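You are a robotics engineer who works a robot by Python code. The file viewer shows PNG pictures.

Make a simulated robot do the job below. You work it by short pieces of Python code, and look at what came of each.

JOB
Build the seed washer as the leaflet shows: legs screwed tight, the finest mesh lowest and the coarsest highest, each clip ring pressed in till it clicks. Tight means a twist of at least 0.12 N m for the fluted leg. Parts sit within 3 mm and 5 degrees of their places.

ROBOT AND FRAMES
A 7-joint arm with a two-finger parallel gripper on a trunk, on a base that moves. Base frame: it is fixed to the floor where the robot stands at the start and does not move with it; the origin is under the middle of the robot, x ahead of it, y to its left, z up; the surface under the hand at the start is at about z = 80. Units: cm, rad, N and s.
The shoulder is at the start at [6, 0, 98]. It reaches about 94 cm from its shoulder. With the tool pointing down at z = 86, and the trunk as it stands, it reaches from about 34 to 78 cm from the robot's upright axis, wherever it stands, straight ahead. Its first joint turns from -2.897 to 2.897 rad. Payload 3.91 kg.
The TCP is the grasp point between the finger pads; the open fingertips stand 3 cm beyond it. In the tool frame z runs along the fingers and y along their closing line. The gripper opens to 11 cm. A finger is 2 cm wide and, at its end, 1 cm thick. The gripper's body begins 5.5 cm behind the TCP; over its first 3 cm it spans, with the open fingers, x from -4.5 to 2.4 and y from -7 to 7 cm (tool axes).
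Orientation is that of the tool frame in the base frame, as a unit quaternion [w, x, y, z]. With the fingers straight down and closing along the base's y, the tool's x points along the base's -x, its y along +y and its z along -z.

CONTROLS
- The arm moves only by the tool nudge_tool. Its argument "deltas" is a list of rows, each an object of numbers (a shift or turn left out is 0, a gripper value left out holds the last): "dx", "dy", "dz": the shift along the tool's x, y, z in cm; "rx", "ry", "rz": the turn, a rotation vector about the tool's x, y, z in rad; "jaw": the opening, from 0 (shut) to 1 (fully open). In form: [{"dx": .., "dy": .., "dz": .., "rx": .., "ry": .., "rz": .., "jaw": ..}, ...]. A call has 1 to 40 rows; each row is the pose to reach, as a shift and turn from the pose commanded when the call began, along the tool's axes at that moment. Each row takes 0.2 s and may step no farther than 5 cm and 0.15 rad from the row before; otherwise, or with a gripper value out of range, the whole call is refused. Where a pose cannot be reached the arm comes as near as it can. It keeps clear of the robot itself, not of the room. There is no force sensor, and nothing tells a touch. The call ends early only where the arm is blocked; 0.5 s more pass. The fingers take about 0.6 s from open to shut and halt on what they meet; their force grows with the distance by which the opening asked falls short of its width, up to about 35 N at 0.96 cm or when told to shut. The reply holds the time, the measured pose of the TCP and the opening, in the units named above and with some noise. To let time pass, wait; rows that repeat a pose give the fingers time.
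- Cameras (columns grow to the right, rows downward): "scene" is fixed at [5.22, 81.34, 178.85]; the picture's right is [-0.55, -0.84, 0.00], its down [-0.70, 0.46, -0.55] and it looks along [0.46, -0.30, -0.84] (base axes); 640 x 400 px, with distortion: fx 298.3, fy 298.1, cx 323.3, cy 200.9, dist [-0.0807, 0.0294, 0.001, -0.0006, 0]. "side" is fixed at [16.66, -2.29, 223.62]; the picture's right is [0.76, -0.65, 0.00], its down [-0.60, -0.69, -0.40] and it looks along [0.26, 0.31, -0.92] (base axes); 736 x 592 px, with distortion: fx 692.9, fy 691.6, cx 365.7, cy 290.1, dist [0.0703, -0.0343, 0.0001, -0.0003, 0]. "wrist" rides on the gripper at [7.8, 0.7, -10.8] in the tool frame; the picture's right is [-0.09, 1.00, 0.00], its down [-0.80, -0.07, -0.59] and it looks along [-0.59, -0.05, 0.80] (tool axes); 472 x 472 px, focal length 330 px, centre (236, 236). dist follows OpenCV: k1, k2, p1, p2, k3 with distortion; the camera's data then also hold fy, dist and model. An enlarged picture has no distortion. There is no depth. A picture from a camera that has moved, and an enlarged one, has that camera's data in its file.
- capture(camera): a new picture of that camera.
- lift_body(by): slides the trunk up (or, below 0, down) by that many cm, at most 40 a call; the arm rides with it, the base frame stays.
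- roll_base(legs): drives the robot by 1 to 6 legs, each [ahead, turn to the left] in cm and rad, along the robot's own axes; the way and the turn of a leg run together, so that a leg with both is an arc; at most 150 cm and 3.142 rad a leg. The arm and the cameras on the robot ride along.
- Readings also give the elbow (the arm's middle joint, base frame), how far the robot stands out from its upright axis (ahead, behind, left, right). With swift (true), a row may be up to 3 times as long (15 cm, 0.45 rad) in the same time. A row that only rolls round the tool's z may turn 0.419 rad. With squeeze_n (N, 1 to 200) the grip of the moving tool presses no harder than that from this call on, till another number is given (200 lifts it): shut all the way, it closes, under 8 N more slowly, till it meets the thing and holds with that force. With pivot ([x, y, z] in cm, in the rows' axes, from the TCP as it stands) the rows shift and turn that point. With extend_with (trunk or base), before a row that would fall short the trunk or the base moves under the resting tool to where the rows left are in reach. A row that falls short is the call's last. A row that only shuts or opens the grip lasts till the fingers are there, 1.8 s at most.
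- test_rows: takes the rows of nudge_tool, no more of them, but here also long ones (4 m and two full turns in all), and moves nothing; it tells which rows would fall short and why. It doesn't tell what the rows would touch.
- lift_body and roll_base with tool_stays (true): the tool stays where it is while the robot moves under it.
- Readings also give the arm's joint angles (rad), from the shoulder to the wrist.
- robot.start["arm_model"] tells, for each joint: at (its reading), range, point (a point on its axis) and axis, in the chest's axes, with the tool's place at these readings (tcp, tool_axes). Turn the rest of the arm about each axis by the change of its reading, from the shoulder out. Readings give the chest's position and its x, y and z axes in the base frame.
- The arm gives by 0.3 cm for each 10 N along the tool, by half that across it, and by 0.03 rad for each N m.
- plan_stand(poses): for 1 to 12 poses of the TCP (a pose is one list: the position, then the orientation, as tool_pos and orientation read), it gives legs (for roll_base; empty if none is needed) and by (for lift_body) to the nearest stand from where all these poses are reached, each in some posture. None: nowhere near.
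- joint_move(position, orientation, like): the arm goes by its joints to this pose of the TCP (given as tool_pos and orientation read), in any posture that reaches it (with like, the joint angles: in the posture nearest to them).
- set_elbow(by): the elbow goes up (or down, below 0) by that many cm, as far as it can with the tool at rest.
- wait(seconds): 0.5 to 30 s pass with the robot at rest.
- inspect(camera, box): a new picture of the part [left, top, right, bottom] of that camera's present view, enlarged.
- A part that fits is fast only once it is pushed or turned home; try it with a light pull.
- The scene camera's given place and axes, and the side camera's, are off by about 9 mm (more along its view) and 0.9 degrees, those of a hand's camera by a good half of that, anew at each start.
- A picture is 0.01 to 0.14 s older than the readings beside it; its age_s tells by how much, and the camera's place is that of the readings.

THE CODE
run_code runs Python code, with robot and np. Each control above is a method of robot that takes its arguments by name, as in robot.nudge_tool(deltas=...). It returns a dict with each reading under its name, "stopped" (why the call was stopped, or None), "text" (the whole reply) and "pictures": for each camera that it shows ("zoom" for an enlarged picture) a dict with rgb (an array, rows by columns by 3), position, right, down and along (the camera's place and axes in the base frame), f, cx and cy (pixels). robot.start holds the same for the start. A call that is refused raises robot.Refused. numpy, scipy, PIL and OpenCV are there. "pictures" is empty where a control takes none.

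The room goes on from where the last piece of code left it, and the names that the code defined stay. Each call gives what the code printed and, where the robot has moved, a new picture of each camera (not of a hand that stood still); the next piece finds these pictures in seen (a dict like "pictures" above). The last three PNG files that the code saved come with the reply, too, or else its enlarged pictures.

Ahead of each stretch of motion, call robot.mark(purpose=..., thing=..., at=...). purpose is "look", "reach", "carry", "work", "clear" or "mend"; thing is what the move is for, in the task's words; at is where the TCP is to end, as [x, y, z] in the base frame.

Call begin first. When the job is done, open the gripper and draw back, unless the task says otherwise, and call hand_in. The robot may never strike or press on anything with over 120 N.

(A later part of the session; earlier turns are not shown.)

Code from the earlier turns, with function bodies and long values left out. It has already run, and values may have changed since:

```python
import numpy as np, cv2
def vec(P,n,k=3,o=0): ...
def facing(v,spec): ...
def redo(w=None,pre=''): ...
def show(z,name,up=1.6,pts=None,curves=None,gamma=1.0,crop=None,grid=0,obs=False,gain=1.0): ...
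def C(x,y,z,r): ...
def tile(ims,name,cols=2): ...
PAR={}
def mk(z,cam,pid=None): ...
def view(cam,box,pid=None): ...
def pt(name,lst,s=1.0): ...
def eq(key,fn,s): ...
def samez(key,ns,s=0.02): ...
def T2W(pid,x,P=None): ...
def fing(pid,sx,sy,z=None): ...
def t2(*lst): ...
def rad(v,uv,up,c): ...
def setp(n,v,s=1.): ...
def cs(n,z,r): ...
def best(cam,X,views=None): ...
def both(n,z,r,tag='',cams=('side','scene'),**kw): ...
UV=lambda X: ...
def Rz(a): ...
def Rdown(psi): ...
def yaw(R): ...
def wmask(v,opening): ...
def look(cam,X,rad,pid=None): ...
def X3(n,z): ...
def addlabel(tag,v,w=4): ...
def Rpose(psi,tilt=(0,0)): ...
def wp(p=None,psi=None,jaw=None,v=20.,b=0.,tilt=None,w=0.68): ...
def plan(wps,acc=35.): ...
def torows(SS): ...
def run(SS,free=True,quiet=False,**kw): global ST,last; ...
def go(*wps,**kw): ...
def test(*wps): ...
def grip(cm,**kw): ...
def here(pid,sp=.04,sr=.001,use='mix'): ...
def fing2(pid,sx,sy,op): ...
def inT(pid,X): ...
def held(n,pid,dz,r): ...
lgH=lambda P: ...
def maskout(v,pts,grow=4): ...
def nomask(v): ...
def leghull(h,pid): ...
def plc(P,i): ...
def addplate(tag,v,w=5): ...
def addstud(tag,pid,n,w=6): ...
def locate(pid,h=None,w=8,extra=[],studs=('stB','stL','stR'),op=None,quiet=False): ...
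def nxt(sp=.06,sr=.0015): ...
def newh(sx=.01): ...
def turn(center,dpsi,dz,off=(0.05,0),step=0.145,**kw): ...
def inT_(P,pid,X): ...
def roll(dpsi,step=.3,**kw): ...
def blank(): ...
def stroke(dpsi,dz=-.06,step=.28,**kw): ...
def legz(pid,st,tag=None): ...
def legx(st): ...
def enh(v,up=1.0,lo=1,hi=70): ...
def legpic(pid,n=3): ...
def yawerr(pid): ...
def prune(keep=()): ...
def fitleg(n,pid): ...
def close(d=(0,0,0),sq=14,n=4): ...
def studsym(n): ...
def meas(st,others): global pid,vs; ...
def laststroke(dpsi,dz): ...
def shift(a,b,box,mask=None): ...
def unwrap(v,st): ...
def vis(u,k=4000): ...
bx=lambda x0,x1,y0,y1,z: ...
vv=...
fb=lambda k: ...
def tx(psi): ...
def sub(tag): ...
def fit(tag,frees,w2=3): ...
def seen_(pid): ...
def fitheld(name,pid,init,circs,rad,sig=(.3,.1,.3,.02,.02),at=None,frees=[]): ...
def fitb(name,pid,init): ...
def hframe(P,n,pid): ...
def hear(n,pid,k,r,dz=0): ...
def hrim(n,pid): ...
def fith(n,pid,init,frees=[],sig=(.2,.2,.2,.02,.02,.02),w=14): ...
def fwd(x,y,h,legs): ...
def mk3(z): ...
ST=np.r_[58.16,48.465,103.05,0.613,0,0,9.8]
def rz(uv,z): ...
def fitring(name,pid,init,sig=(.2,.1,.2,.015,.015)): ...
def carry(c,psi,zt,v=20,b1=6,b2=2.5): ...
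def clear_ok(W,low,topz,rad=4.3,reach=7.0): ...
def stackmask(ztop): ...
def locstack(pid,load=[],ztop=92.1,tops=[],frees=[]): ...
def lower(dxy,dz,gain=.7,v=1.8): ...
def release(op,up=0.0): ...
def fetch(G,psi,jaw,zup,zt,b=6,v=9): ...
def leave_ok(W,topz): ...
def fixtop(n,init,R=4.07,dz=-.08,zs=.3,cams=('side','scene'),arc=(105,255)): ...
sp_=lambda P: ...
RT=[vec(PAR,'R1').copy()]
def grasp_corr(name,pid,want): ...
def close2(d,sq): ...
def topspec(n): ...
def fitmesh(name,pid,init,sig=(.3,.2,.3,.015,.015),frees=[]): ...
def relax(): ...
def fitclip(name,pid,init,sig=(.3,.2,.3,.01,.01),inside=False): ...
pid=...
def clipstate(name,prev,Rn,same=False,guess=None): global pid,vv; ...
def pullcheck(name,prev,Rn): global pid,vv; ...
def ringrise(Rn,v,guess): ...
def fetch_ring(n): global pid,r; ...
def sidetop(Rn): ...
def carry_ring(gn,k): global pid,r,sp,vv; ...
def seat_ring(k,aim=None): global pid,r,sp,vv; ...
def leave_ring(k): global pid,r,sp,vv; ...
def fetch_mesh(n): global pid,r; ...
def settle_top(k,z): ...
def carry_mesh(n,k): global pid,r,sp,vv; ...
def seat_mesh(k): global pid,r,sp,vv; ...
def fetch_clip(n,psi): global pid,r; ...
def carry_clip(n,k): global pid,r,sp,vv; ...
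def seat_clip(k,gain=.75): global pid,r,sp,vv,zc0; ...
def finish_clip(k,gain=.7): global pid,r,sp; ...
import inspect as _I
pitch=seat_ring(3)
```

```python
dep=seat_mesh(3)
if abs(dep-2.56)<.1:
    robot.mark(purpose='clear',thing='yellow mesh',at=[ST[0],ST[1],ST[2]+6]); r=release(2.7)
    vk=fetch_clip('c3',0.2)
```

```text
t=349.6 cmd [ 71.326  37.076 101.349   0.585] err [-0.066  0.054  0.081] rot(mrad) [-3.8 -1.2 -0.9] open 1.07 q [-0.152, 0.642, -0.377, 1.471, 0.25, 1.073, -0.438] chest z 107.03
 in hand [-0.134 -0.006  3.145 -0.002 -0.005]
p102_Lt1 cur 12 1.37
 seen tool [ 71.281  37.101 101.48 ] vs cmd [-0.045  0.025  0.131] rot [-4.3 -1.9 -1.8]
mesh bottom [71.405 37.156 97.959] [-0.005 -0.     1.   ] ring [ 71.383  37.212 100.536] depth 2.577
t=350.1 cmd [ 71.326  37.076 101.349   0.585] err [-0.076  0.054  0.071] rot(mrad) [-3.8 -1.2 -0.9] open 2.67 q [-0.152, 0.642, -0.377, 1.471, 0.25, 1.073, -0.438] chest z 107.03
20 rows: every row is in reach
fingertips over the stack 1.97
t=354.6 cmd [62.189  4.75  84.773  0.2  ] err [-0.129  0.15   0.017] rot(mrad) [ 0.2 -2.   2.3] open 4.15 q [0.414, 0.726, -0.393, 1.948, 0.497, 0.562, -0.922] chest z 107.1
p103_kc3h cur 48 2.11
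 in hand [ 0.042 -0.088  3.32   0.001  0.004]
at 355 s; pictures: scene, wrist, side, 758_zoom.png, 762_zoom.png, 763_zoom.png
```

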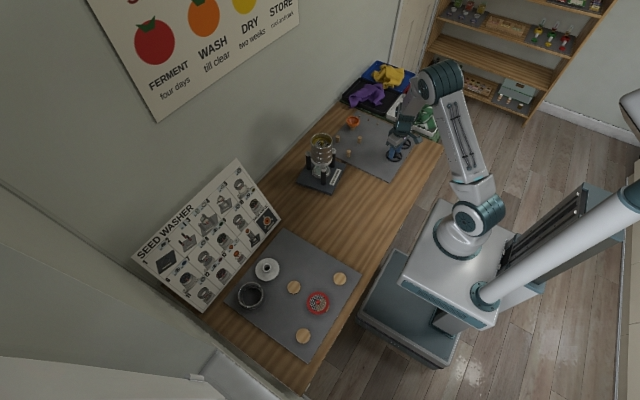

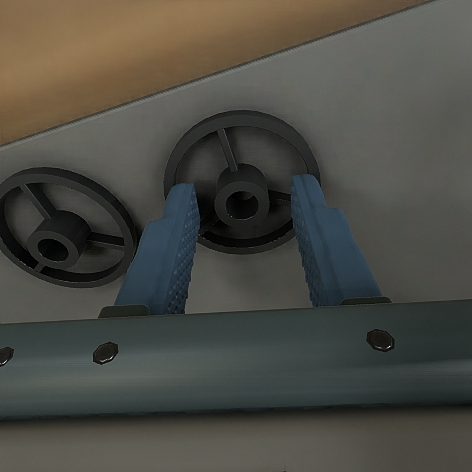

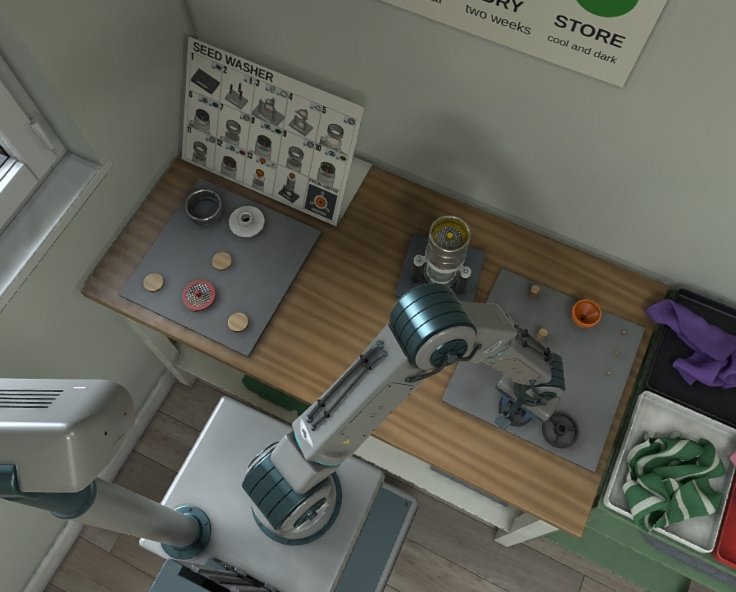

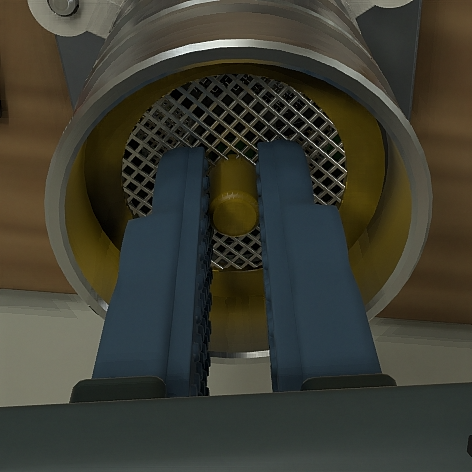

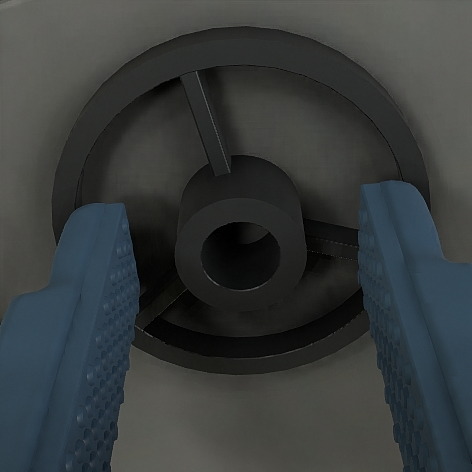

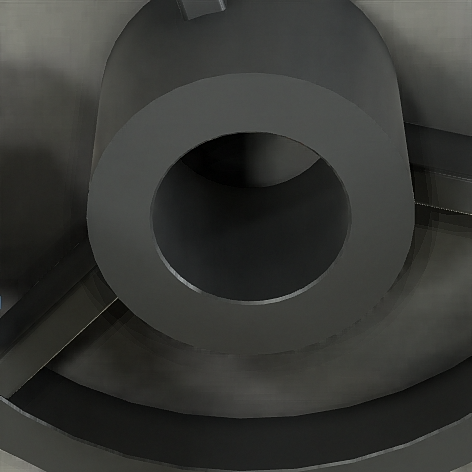

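```python
carry_clip('c3',3)
```

```text
t=355.3 cmd [62.178  4.677 84.583  0.2  ] err [-0.068  0.023 -0.013] rot(mrad) [ 0.2 -2.   2.3] open 2.21 q [0.417, 0.73, -0.389, 1.948, 0.499, 0.557, -0.923] chest z 107.1
p104_K3h cur 48 2.14
 in hand [ 0.006  0.002  3.087 -0.004  0.004]
19 rows: every row is in reach
least clearance over the stack 2.57
t=359.6 cmd [ 71.388  37.145 104.843   0.585] err [ 0.022 -0.025  0.137] rot(mrad) [ 5.  -2.7  1.6] open 2.21 q [-0.148, 0.606, -0.382, 1.424, 0.237, 1.152, -0.431] chest z 107.05
p105_K3bi cur 12 1.13
p105_K3bh cur 47 2.53
 in hand [-0.009 -0.004  3.107 -0.006  0.004]
 seen tool [ 71.353  37.129 105.062] vs cmd [-0.035 -0.016  0.219] rot [ 3.1 -2.7  0.5]
clip bottom [ 71.368  37.145 101.155] [ 0.004 -0.006  1.   ] ring [ 71.383  37.212 100.536]
at 360 s; pictures: scene, wrist, side, 773_zoom.png, 774_zoom.png, 775_zoom.png
```

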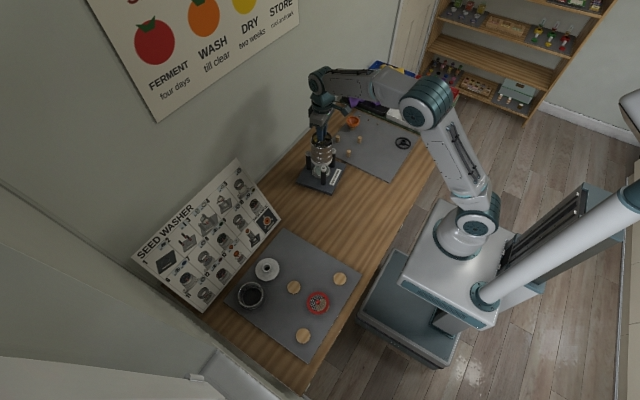

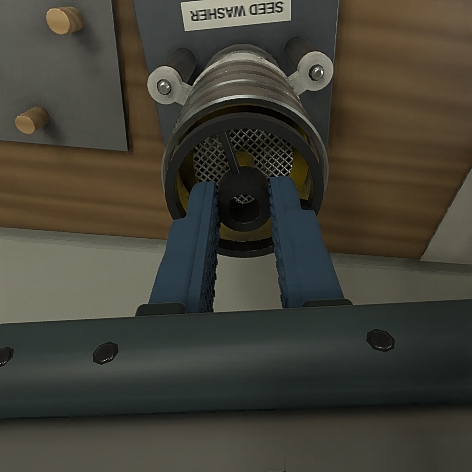

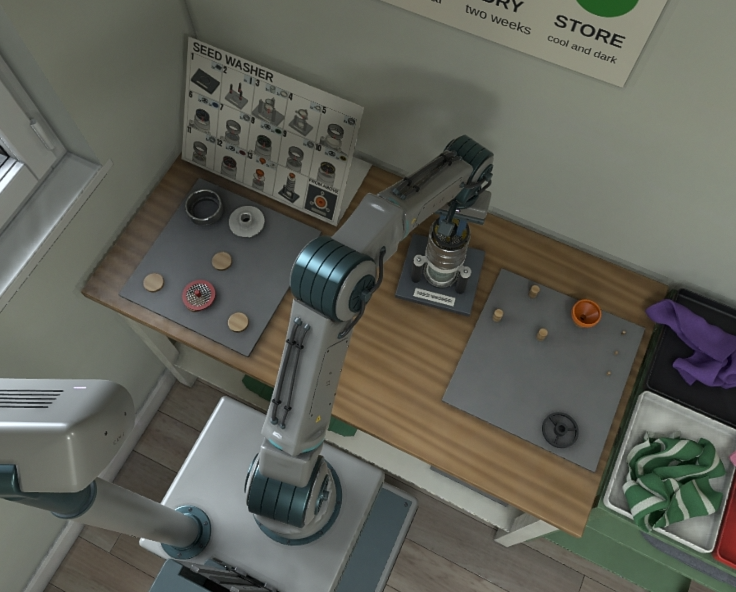

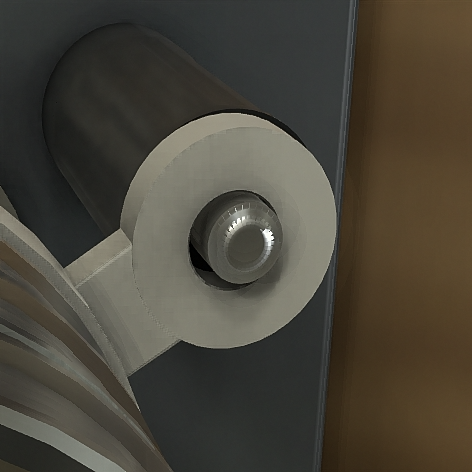

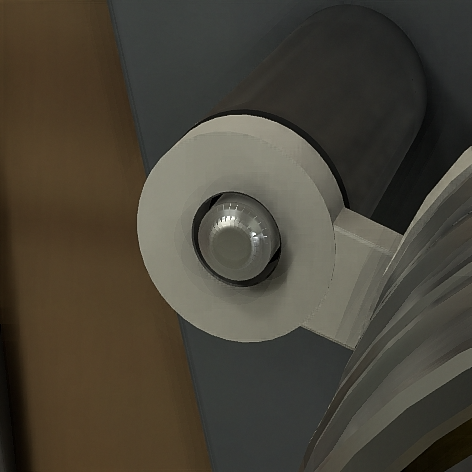

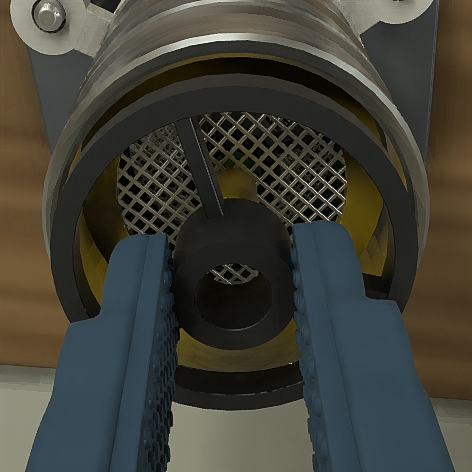

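```python
ok=seat_clip(3); print(ok)
from PIL import Image
Image.fromarray(np.hstack([vv[0]['rgb'],vv[1]['rgb']])).save('pull3.png')
```

```text
t=361.5 cmd [ 71.4    37.196 101.973   0.585] err [-0.14   0.014  0.237] rot(mrad) [ 1.2 -3.8 -0.9] open 2.25 q [-0.147, 0.634, -0.372, 1.459, 0.246, 1.089, -0.436] chest z 107.06
p106_K3ch cur 48 1.63
 in hand [-0.024 -0.003  3.144 -0.003  0.009]
 seen tool [ 71.304  37.18  102.346] vs cmd [-0.096 -0.015  0.373] rot [ 1.7 -6.  -1.1]
clip bottom [71.342 37.197 98.402] [0.003 0.    1.   ] ring [ 71.353  37.2   100.525] hopper [71.379 37.169 92.098] depth 2.123
t=362.6 cmd [ 71.4    37.196 100.906   0.585] err [-0.07   0.004  1.244] rot(mrad) [  7.3 -10.3  -2.9] open 2.21 q [-0.143, 0.635, -0.368, 1.464, 0.25, 1.077, -0.435] chest z 107.18
p107_K3dh cur 48 1.47
 in hand [-0.034 -0.005  3.106 -0.002  0.016]
 seen tool [ 71.31   37.168 102.278] vs cmd [-0.09  -0.028  1.372] rot [  7.8 -12.5  -4.2]
clip bottom [71.378 37.207 98.373] [ 0.002 -0.     1.   ] ring [ 71.377  37.204 100.517] hopper [71.388 37.172 92.101] depth 2.144
t=364.0 cmd [ 71.4    37.196 102.526   0.585] err [-0.06  -0.016 -0.036] rot(mrad) [ 2.5 -1.3  1.6] open 2.23 q [-0.143, 0.63, -0.368, 1.456, 0.243, 1.096, -0.433] chest z 107.04
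p108_K3eh cur 48 1.15
 in hand [-0.037 -0.007  3.094 -0.     0.014]
 seen tool [ 71.365  37.202 102.596] vs cmd [-0.034  0.006  0.07 ] rot [ 3.2 -2.2  0.4]
  guess 0.0 inliers 19 of 51 [ 71.37   37.207 100.396]
  guess 0.3294115931179249 inliers 49 of 69 [ 71.412  37.233 100.835]
clip rose [0.021 0.016 0.329] ring rose 0.3180058753872146
True
at 364 s; pictures: scene, wrist, side, pull3.png
```

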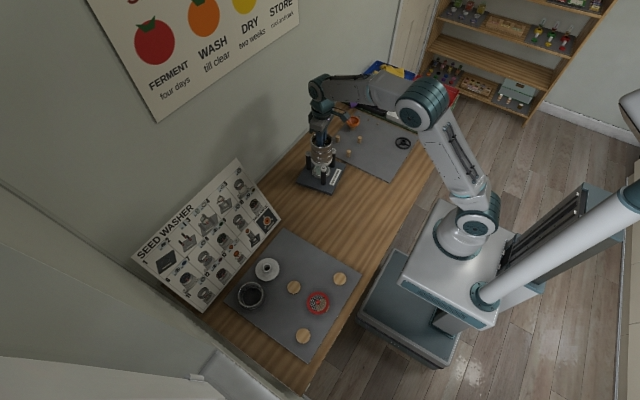

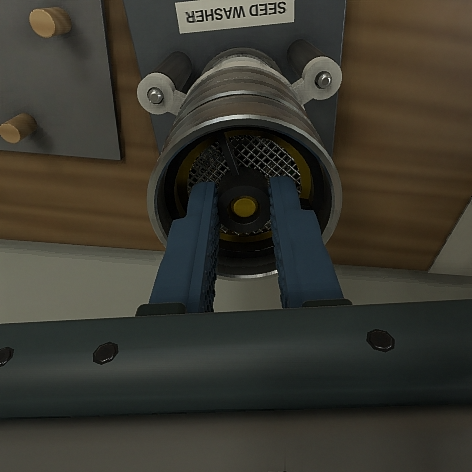

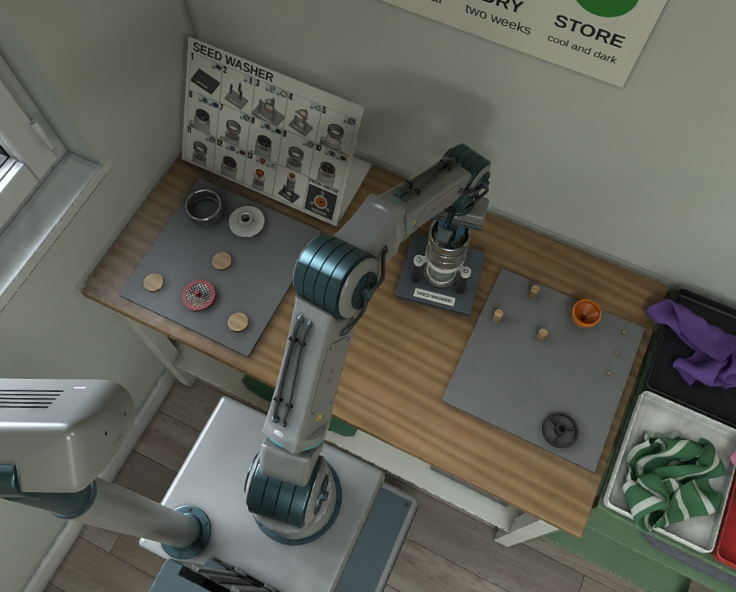

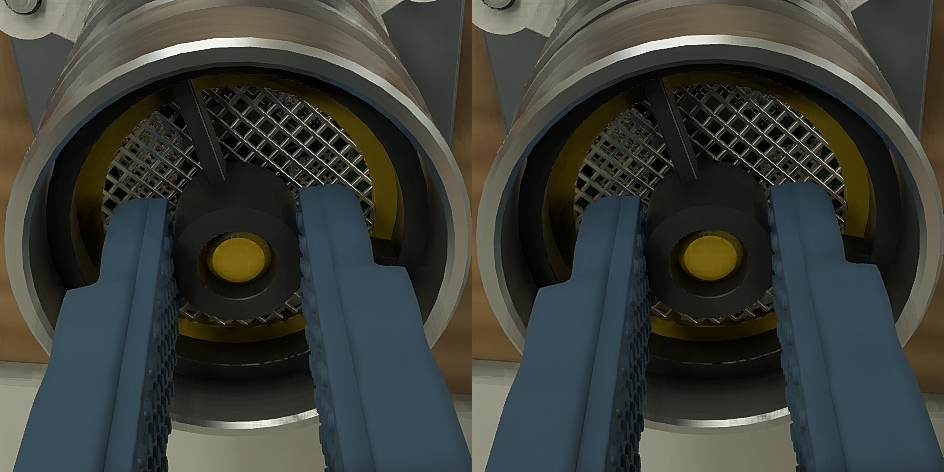

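```python
finish_clip(3); vr=fetch_ring('r3'); vs_=sidetop('R3')
```

```text
t=364.9 cmd [ 71.338  37.173 102.136   0.585] err [-0.108 -0.003  0.054] rot(mrad) [ 3.6 -5.2  3.5] open 2.23 q [-0.164, 0.635, -0.398, 1.464, 0.267, 1.086, -0.45] chest z 107.05
t=365.5 cmd [ 71.338  37.173 102.136   0.585] err [-0.118 -0.053  0.054] rot(mrad) [-1.3 -2.5  1.6] open 3.59 q [-0.168, 0.637, -0.4, 1.463, 0.262, 1.091, -0.447] chest z 107.05
 in hand [-0.039  0.126  3.03   0.007  0.008]
 seen tool [ 71.284  37.123 102.276] vs cmd [-0.053 -0.05   0.14 ] rot [-0.9 -3.7  0.7]
clip bottom [71.26  37.237 98.447] [-0.001  0.011  1.   ] ring [ 71.287  37.279 100.51 ] hopper [71.377 37.169 92.105] depth 2.063
24 rows: every row is in reach
fingertips over the stack 1.99
t=370.8 cmd [40.854 84.8   85.019  1.192] err [ 0.076  0.1   -0.049] rot(mrad) [1.7 1.1 1.4] open 9.89 q [-0.86, 1.208, -0.162, 0.805, 0.168, 1.134, -0.042] chest z 106.89
 in hand [-0.001  0.082  0.881 -0.001  0.004]
 side camera: [ 71.229  37.291 100.51 ] model [ 71.287  37.279 100.51 ]
at 371 s; pictures: scene, wrist, side, 809_zoom.png, 812_zoom.png, 813_zoom.png
```

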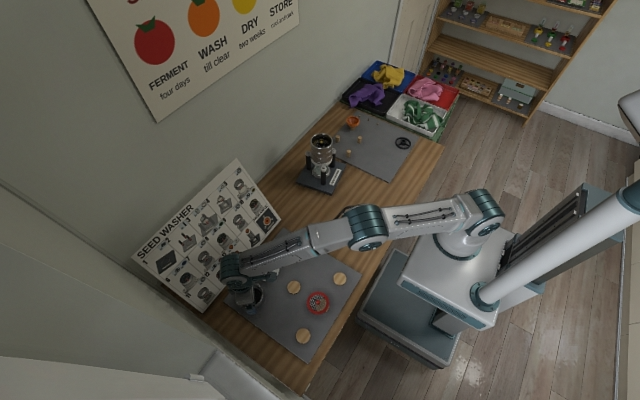

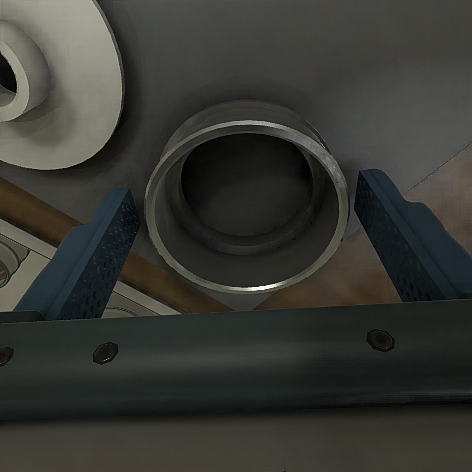

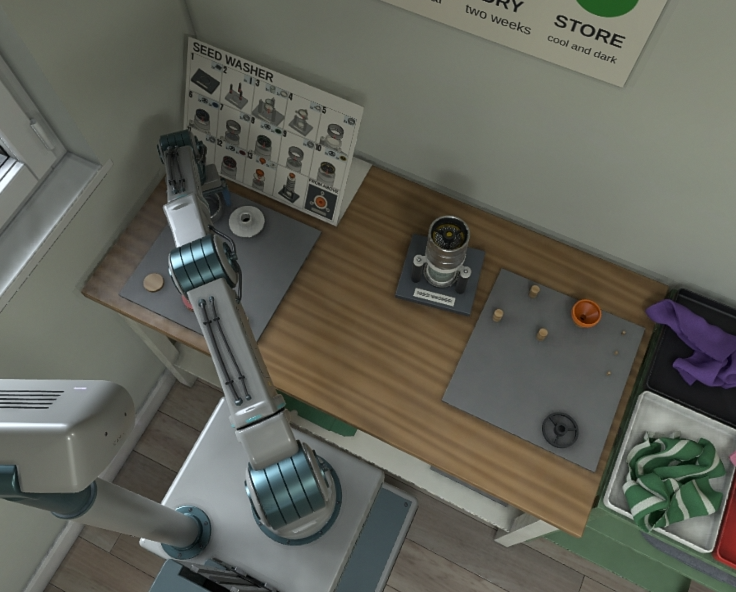

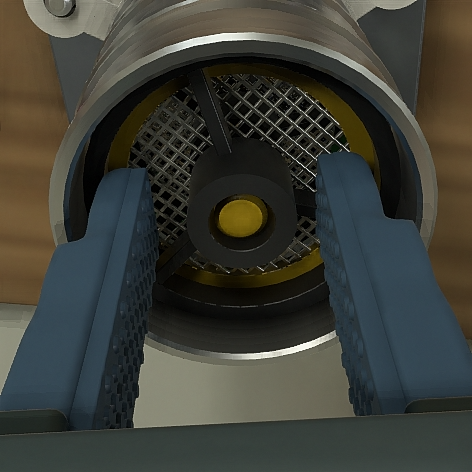

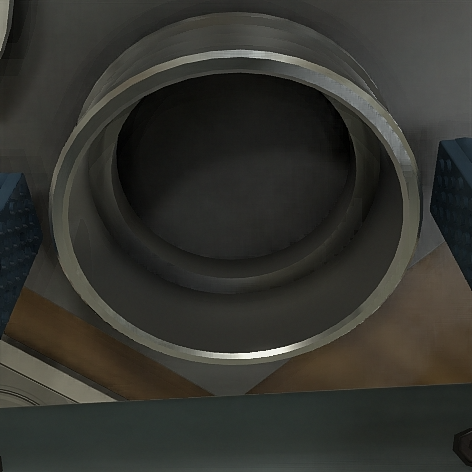

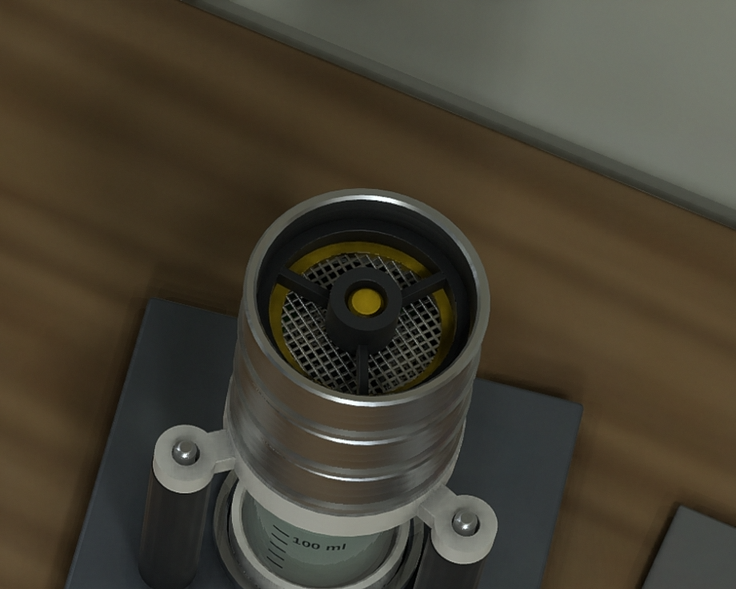

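```python
pidlid0=pid; vlid0=view('wrist',[0,0,180,180],pid)
RT[-1][:2]=(RT[-1][:2]*.6+.4*vec(PAR,'R3s')[:2]); setp('R3',RT[-1],.1)
carry_ring('gr3',4)
Image.fromarray(vlid0['rgb']).save('lid0.png')
```

```text
t=372.5 cmd [40.794 84.825 85.019  1.192] err [0.026 0.105 0.001] rot(mrad) [0.  0.  1.4] open 8.11 q [-0.862, 1.211, -0.162, 0.798, 0.166, 1.14, -0.038] chest z 106.89
 in hand [-0.005 -0.004  0.903 -0.003  0.01 ]
24 rows: every row is in reach
least clearance over the stack 2.77
t=377.8 cmd [ 71.319  37.251 105.29    0.585] err [ 0.081  0.049 -0.06 ] rot(mrad) [-2.7 -5.   1.6] open 8.1 q [-0.155, 0.606, -0.386, 1.421, 0.232, 1.155, -0.424] chest z 107.05
 in hand [ 0.    -0.006  0.885 -0.003  0.012]
 seen tool [ 71.334  37.265 105.305] vs cmd [0.015 0.014 0.015] rot [-1.2 -5.6  1.3]
spigot [ 71.32   37.241 101.064] [0.007 0.005 1.   ] top [ 71.264  37.284 100.51 ]
at 378 s; pictures: scene, wrist, side, lid0.png
```

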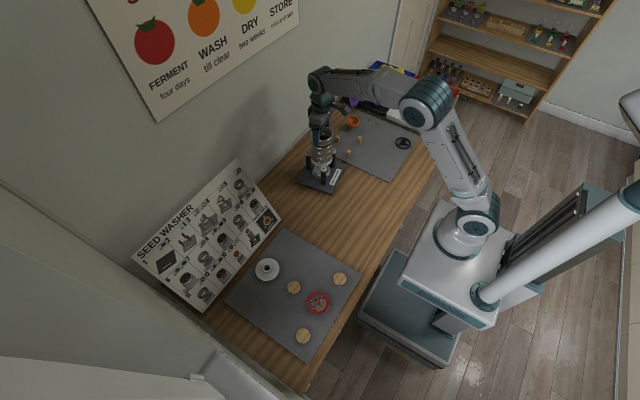

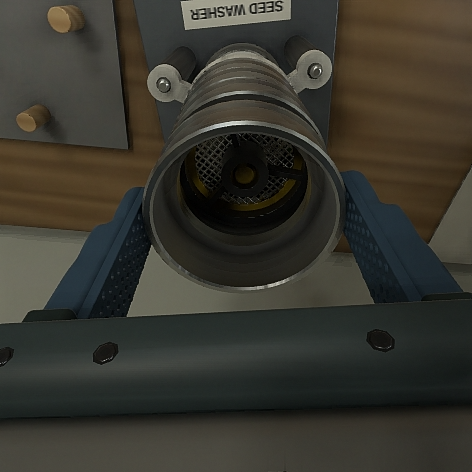

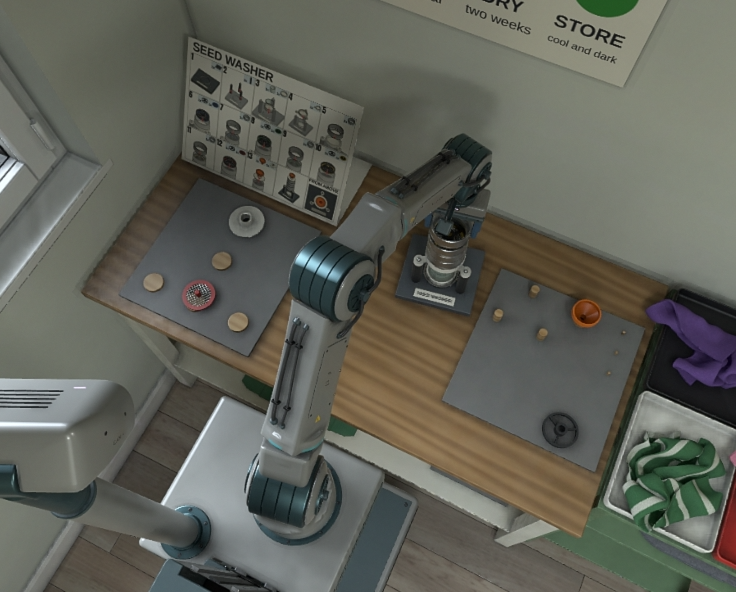

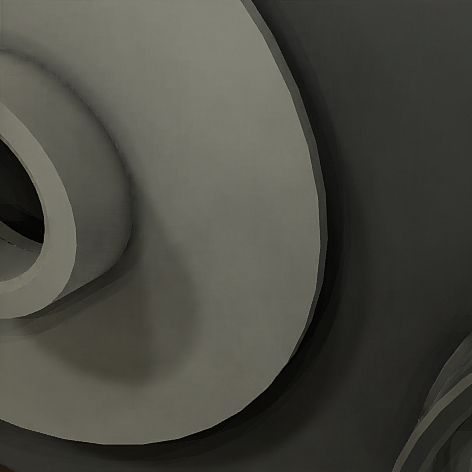

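```python
pitch=seat_ring(4)
if abs(pitch-2.82)<.12:
    leave_ring(4); vm=fetch_mesh('red'); vs_=sidetop('R4')
```

```text
t=378.9 cmd [ 71.282  37.255 103.986   0.585] err [-0.042  0.025  0.104] rot(mrad) [ 1.7 -5.7  1.6] open 8.11 q [-0.154, 0.614, -0.379, 1.436, 0.239, 1.131, -0.429] chest z 107.06
 in hand [ 0.003 -0.006  0.878 -0.003  0.014]
 seen tool [ 71.247  37.298 104.259] vs cmd [-0.036  0.043  0.273] rot [ 1.9 -4.9  0.8]
ring top [ 71.252  37.292 103.381] [0.008 0.003 1.   ] pitch 2.872
t=379.5 cmd [ 71.282  37.255 104.106   0.585] err [-0.112  0.015 -0.116] rot(mrad) [ 1.2 -3.8  1.6] open 9.63 q [-0.154, 0.614, -0.379, 1.438, 0.239, 1.129, -0.428] chest z 107.04
 in hand [-0.009 -0.01   0.753 -0.004  0.012]
 seen tool [ 71.25   37.287 104.122] vs cmd [-0.033  0.032  0.016] rot [ 2.4 -3.9  0.6]
ring 4 top [ 71.266  37.286 103.369] [0.009 0.002 1.   ] pitch 2.859
24 rows: every row is in reach
fingertips over the stack 1.33
t=384.9 cmd [27.21  67.988 85.2    1.192] err [-0.02   0.112  0.   ] rot(mrad) [-0.6  4.4  1.4] open 3.44 q [-0.986, 0.726, -0.056, 1.838, 0.077, 0.579, 0.108] chest z 107.1
 in hand [ 0.033 -0.056  3.351  0.001 -0.002]
 side camera: [ 71.221  37.288 103.369] model [ 71.266  37.286 103.369]
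at 385 s; pictures: scene, wrist, side, 834_zoom.png, 837_zoom.png, 838_zoom.png
```

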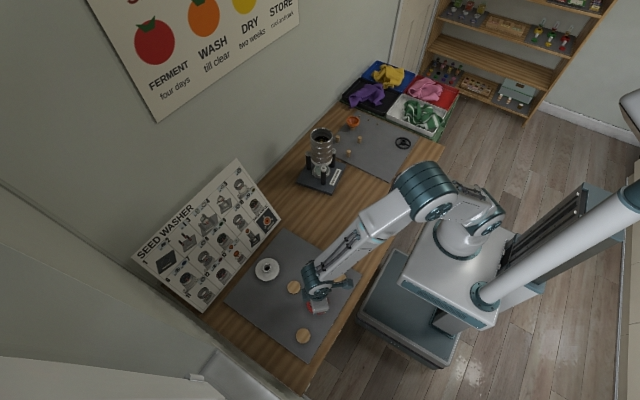

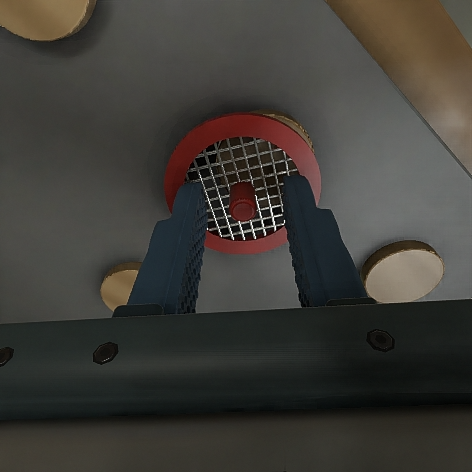

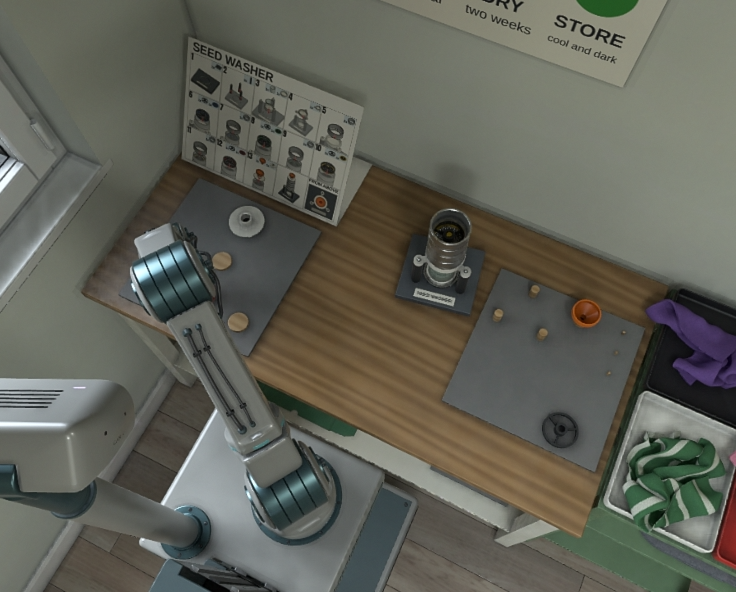

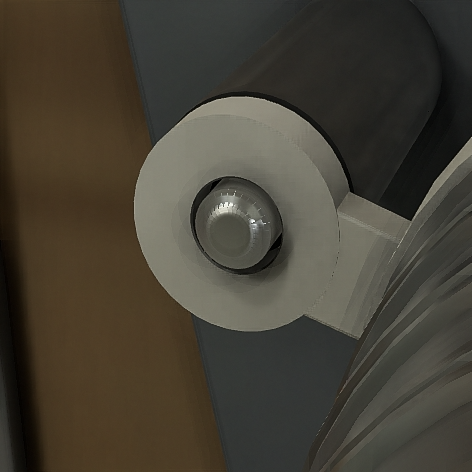

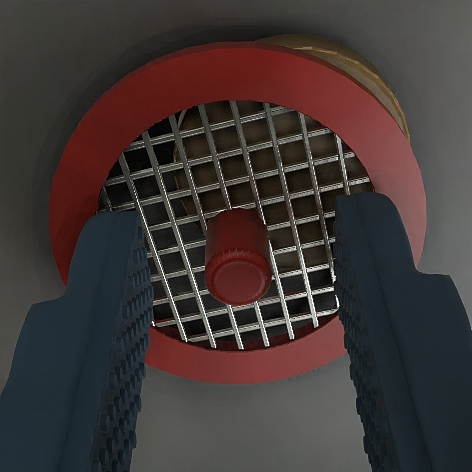

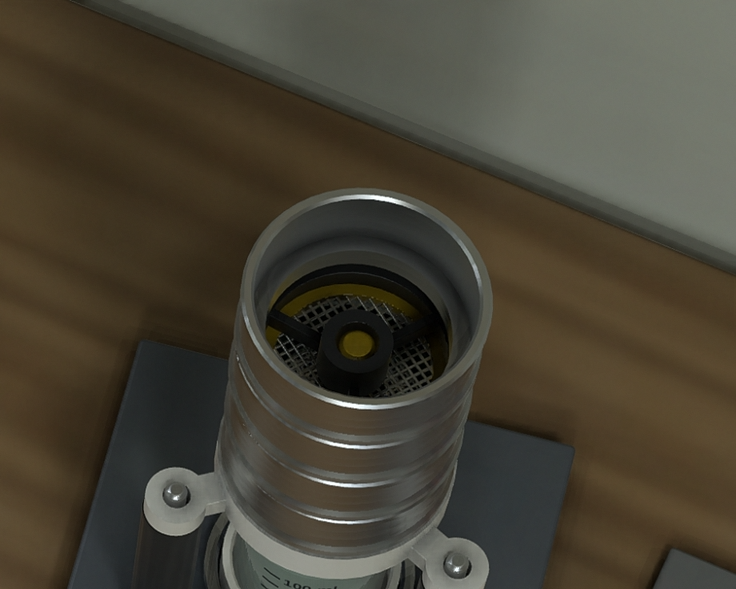

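```python
settle_top(4,103.345); carry_mesh('red',4)
```

```text
ring 4 [ 71.255  37.295 103.345]
t=387.0 cmd [27.244 67.953 85.049  1.192] err [-0.084  0.217  0.081] rot(mrad) [ 1.7  1.1 -1.4] open 1.06 q [-1.012, 0.728, -0.091, 1.841, 0.115, 0.574, 0.077] chest z 107.02
 in hand [ 0.042 -0.006  3.183  0.002 -0.002]
24 rows: every row is in reach
least clearance over the stack 2.63
t=392.2 cmd [ 71.37   37.318 107.284   0.585] err [-0.03  -0.008 -0.014] rot(mrad) [1.9 0.6 1.6] open 1.06 q [-0.175, 0.597, -0.421, 1.379, 0.25, 1.218, -0.435] chest z 107.05
 in hand [ 0.043 -0.006  3.191  0.002 -0.002]
 seen tool [ 71.309  37.376 107.416] vs cmd [-0.061  0.057  0.132] rot [2.8 0.4 2.2]
mesh bottom [ 71.276  37.357 103.849] [-0.002 -0.002  1.   ] ring [ 71.255  37.295 103.345]
at 392 s; pictures: scene, wrist, side, 846_zoom.png, 847_zoom.png, 848_zoom.png
```

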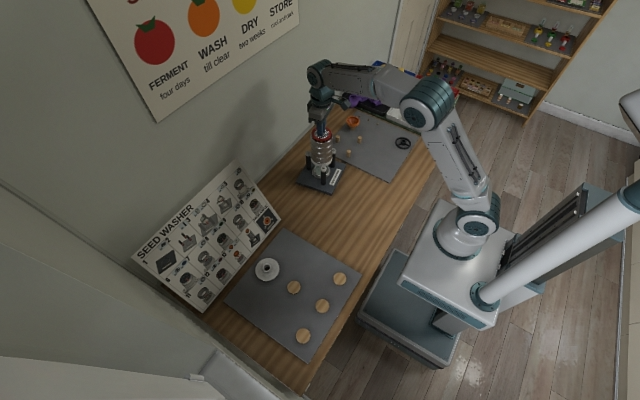

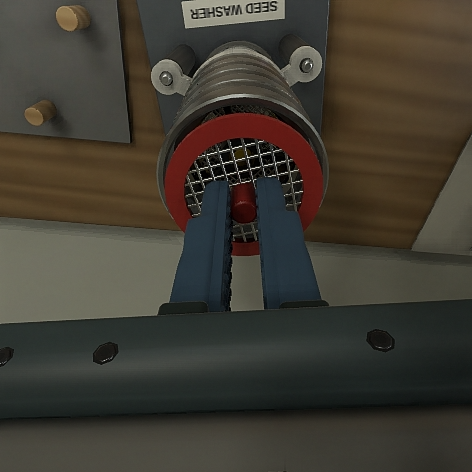

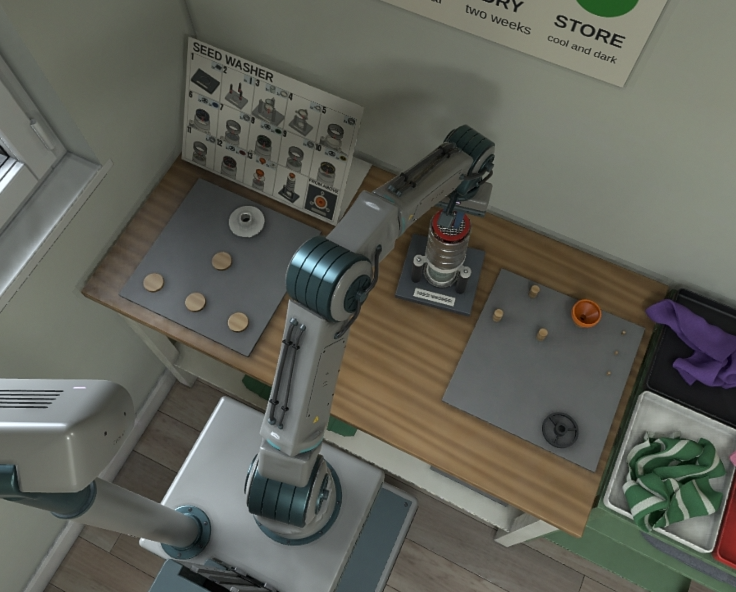

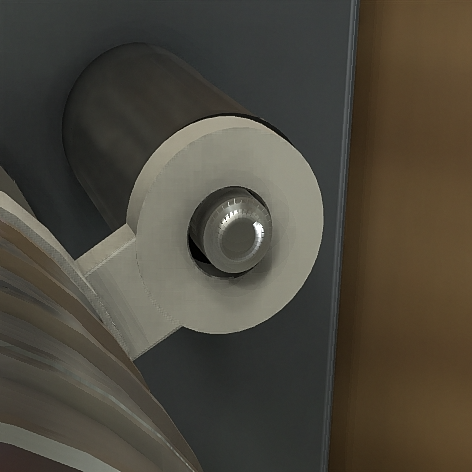

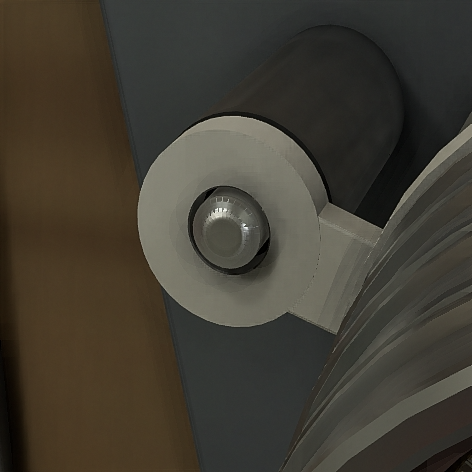

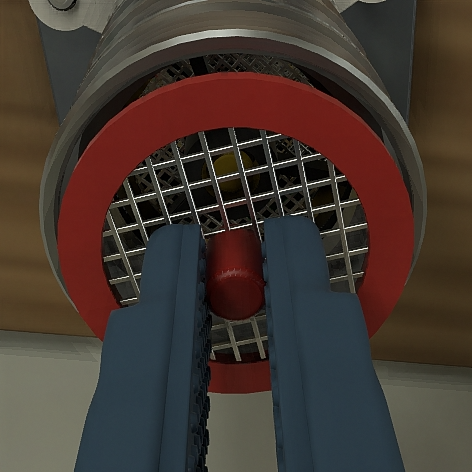

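```python
dep=seat_mesh(4)
if abs(dep-2.56)<.1:
    robot.mark(purpose='clear',thing='red mesh',at=[ST[0],ST[1],ST[2]+6]); r=release(2.7)
    vk=fetch_clip('c4',0.2)
```

```text
t=393.9 cmd [ 71.355  37.275 104.1     0.585] err [-0.205 -0.015  0.12 ] rot(mrad) [ 2.5 -1.3  1.6] open 1.06 q [-0.169, 0.62, -0.408, 1.431, 0.26, 1.141, -0.445] chest z 107.07
 in hand [ 0.042 -0.008  3.185  0.001 -0.001]
p118_Lt1 cur 12 1.23
 seen tool [ 71.229  37.263 104.33 ] vs cmd [-0.125 -0.012  0.23 ] rot [ 2.3 -2.5  1.2]
mesh bottom [ 71.208  37.241 100.769] [-0.004 -0.002  1.   ] ring [ 71.217  37.314 103.353] depth 2.584
t=394.5 cmd [ 71.355  37.275 104.1     0.585] err [-0.115 -0.015  0.16 ] rot(mrad) [ 0.6 -1.9  1.6] open 2.66 q [-0.171, 0.62, -0.408, 1.433, 0.258, 1.14, -0.445] chest z 107.05
24 rows: every row is in reach
fingertips over the stack 1.73
t=399.7 cmd [65.767 -4.04  84.773  0.2  ] err [ 0.043 -0.04  -0.113] rot(mrad) [ 6.2 -1.4  0.3] open 4.15 q [0.545, 0.852, -0.445, 1.695, 0.522, 0.717, -1.035] chest z 107.04
p119_kc4i cur 17 1.08
p119_kc4h cur 48 2.24
 in hand [ 0.146 -0.115  3.111  0.004  0.005]
at 400 s; pictures: scene, wrist, side, 856_zoom.png, 860_zoom.png, 861_zoom.png
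```

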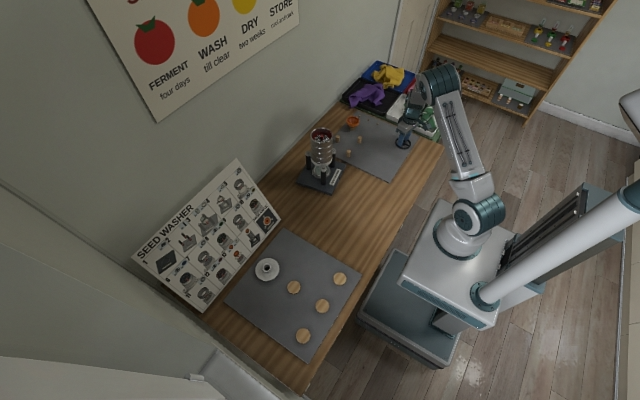

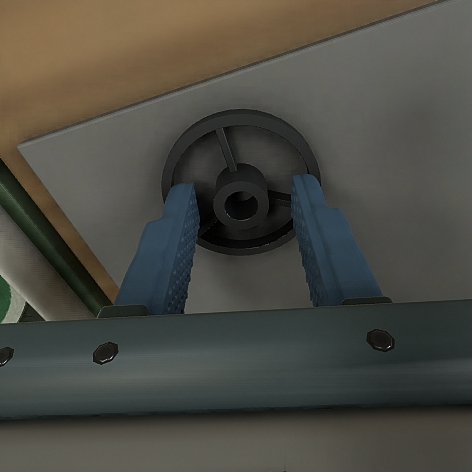

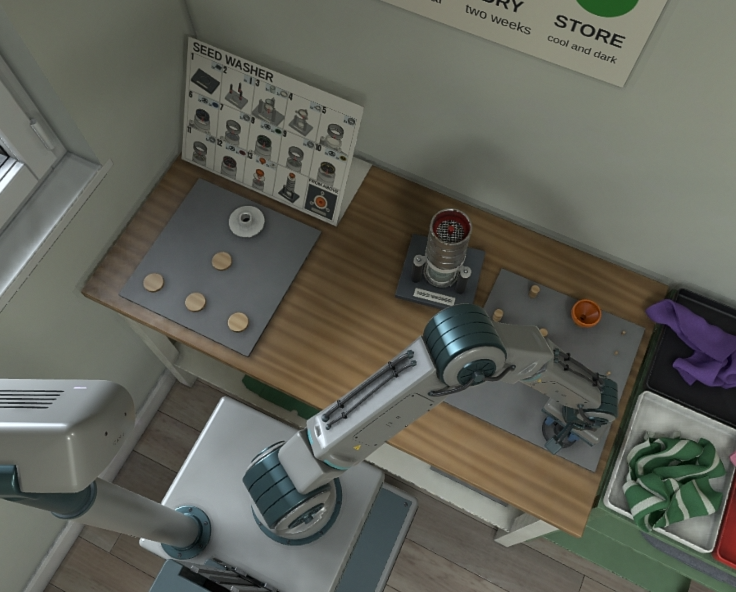

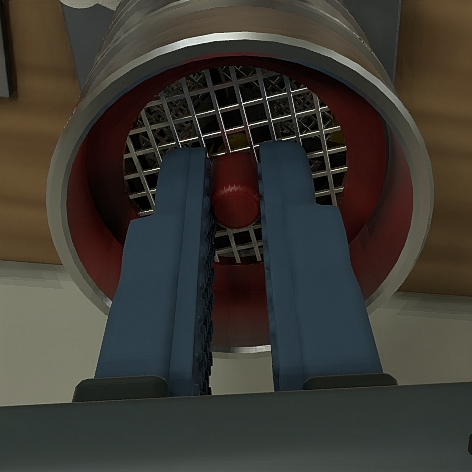

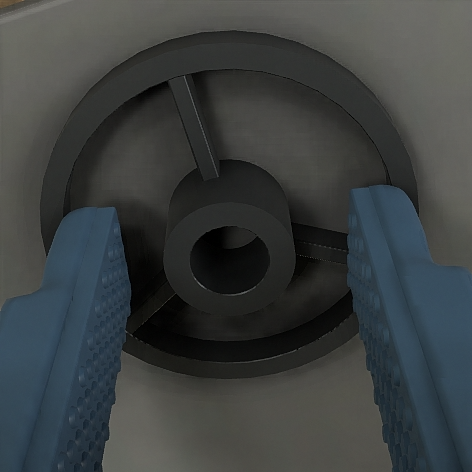

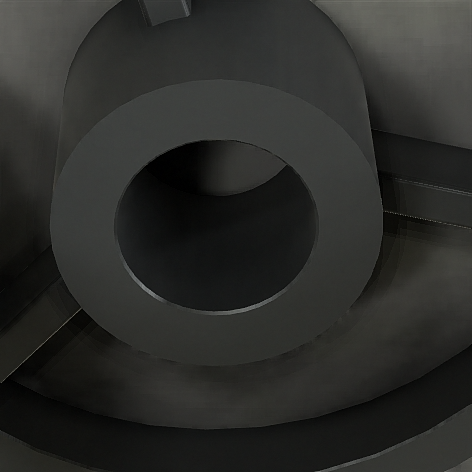

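```python
carry_clip('c4',4)
```

```text
t=400.4 cmd [65.699 -4.148 84.791  0.2  ] err [ 0.051  0.138 -0.201] rot(mrad) [ 6.2 -1.4  0.3] open 2.22 q [0.548, 0.852, -0.445, 1.695, 0.524, 0.717, -1.038] chest z 107.04
p120_K4h cur 48 1.87
 in hand [0.071 0.    3.093 0.002 0.005]
22 rows: every row is in reach
least clearance over the stack 2.59
t=405.2 cmd [ 71.276  37.283 107.666   0.585] err [-0.256  0.037 -0.056] rot(mrad) [-0.2 -6.3  1.6] open 2.22 q [-0.188, 0.588, -0.436, 1.389, 0.253, 1.213, -0.435] chest z 107.06
p121_K4bh cur 48 2.59
 in hand [ 0.064 -0.005  3.101  0.001  0.005]
 seen tool [ 71.072  37.371 107.717] vs cmd [-0.203  0.088  0.051] rot [ 0.7 -8.  -1.1]
clip bottom [ 71.05   37.331 103.815] [-0.004  0.003  1.   ] ring [ 71.217  37.314 103.353]
at 405 s; pictures: scene, wrist, side, 871_zoom.png, 872_zoom.png, 873_zoom.png
```

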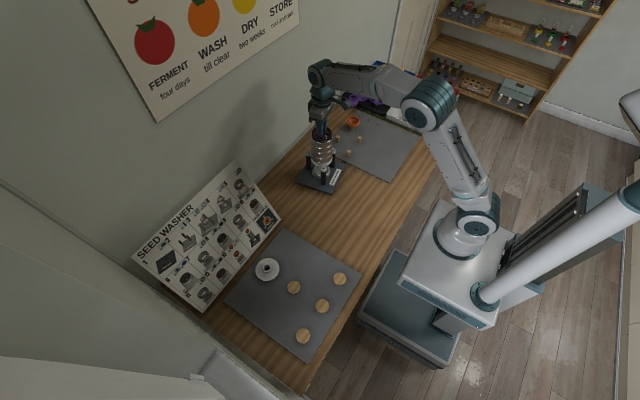

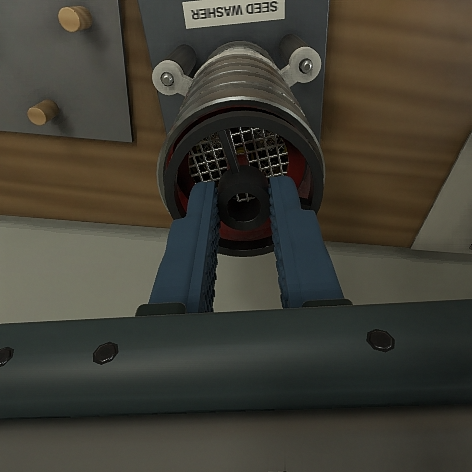

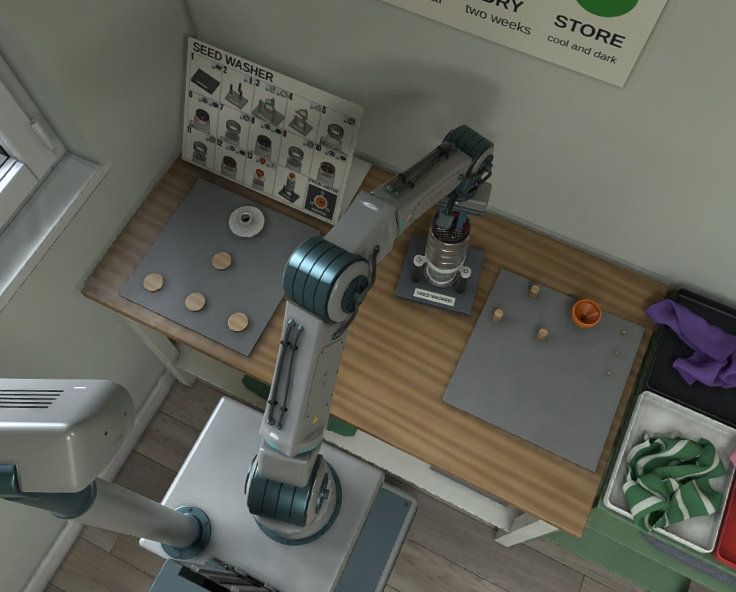

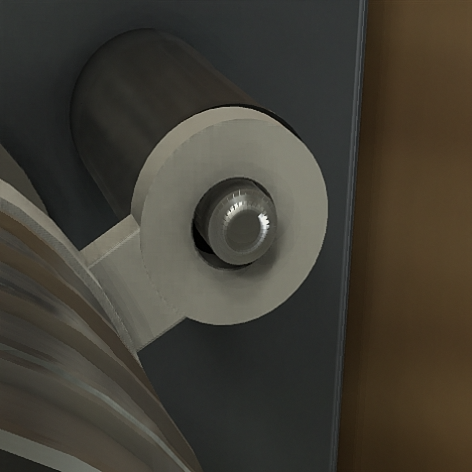

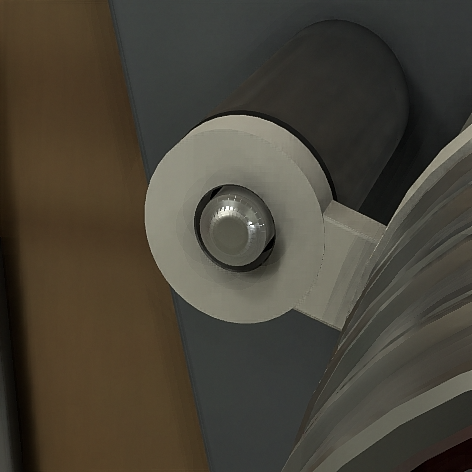

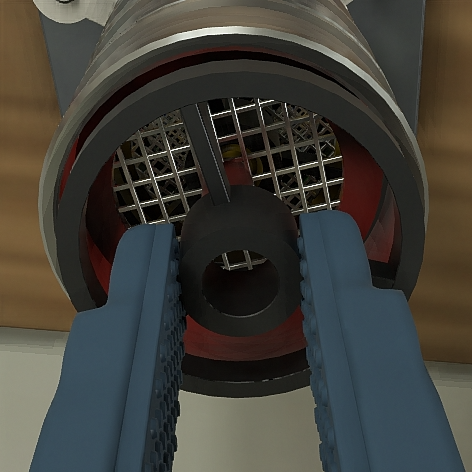

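```python
ok=seat_clip(4,gain=.9); print(ok)
if ok: Image.fromarray(np.hstack([vv[0]['rgb'],vv[1]['rgb']])).save('pull4.png')
```

```text
t=407.1 cmd [ 71.426  37.267 104.954   0.585] err [-0.086  0.103  0.086] rot(mrad) [ 1.7 -5.7  1.6] open 2.22 q [-0.18, 0.614, -0.424, 1.419, 0.265, 1.159, -0.445] chest z 107.07
p122_K4ch cur 48 2.01
 in hand [ 0.057 -0.004  3.123  0.001  0.011]
 seen tool [ 71.267  37.336 105.164] vs cmd [-0.159  0.069  0.21 ] rot [ 2.6 -6.8  0.3]
clip bottom [ 71.241  37.306 101.24 ] [0.002 0.004 1.   ] ring [ 71.262  37.319 103.342] hopper [71.358 37.18  92.102] depth 2.101
t=408.4 cmd [ 71.426  37.267 103.724   0.585] err [-0.126  0.113  1.336] rot(mrad) [  6.5 -14.7  -2.9] open 2.22 q [-0.18, 0.614, -0.424, 1.426, 0.267, 1.143, -0.442] chest z 107.02
p123_K4dh cur 48 1.58
 in hand [ 0.041 -0.006  3.089 -0.     0.02 ]
 seen tool [ 71.268  37.319 105.091] vs cmd [-0.158  0.052  1.367] rot [  6.8 -16.5  -4. ]
clip bottom [ 71.287  37.309 101.202] [0.    0.004 1.   ] ring [ 71.289  37.315 103.334] hopper [71.367 37.176 92.108] depth 2.133
t=409.5 cmd [ 71.426  37.267 105.344   0.585] err [-0.096  0.063 -0.004] rot(mrad) [ 1.7 -5.7  1.6] open 2.21 q [-0.178, 0.613, -0.422, 1.415, 0.26, 1.162, -0.442] chest z 107.02
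p124_K4eh cur 48 1.38
p124_K4eg cur 26 1.38
 in hand [ 0.04  -0.008  3.075 -0.     0.016]
 seen tool [ 71.336  37.359 105.347] vs cmd [-0.09   0.093  0.003] rot [ 1.7 -6.5  1.5]
  guess 0.0 inliers 15 of 56 [ 71.301  37.331 103.395]
  guess 0.2702153816156567 inliers 49 of 72 [ 71.335  37.345 103.598]
clip rose [0.034 0.022 0.27 ] ring rose 0.2631575310708598
True
at 410 s; pictures: scene, wrist, side, pull4.png
```

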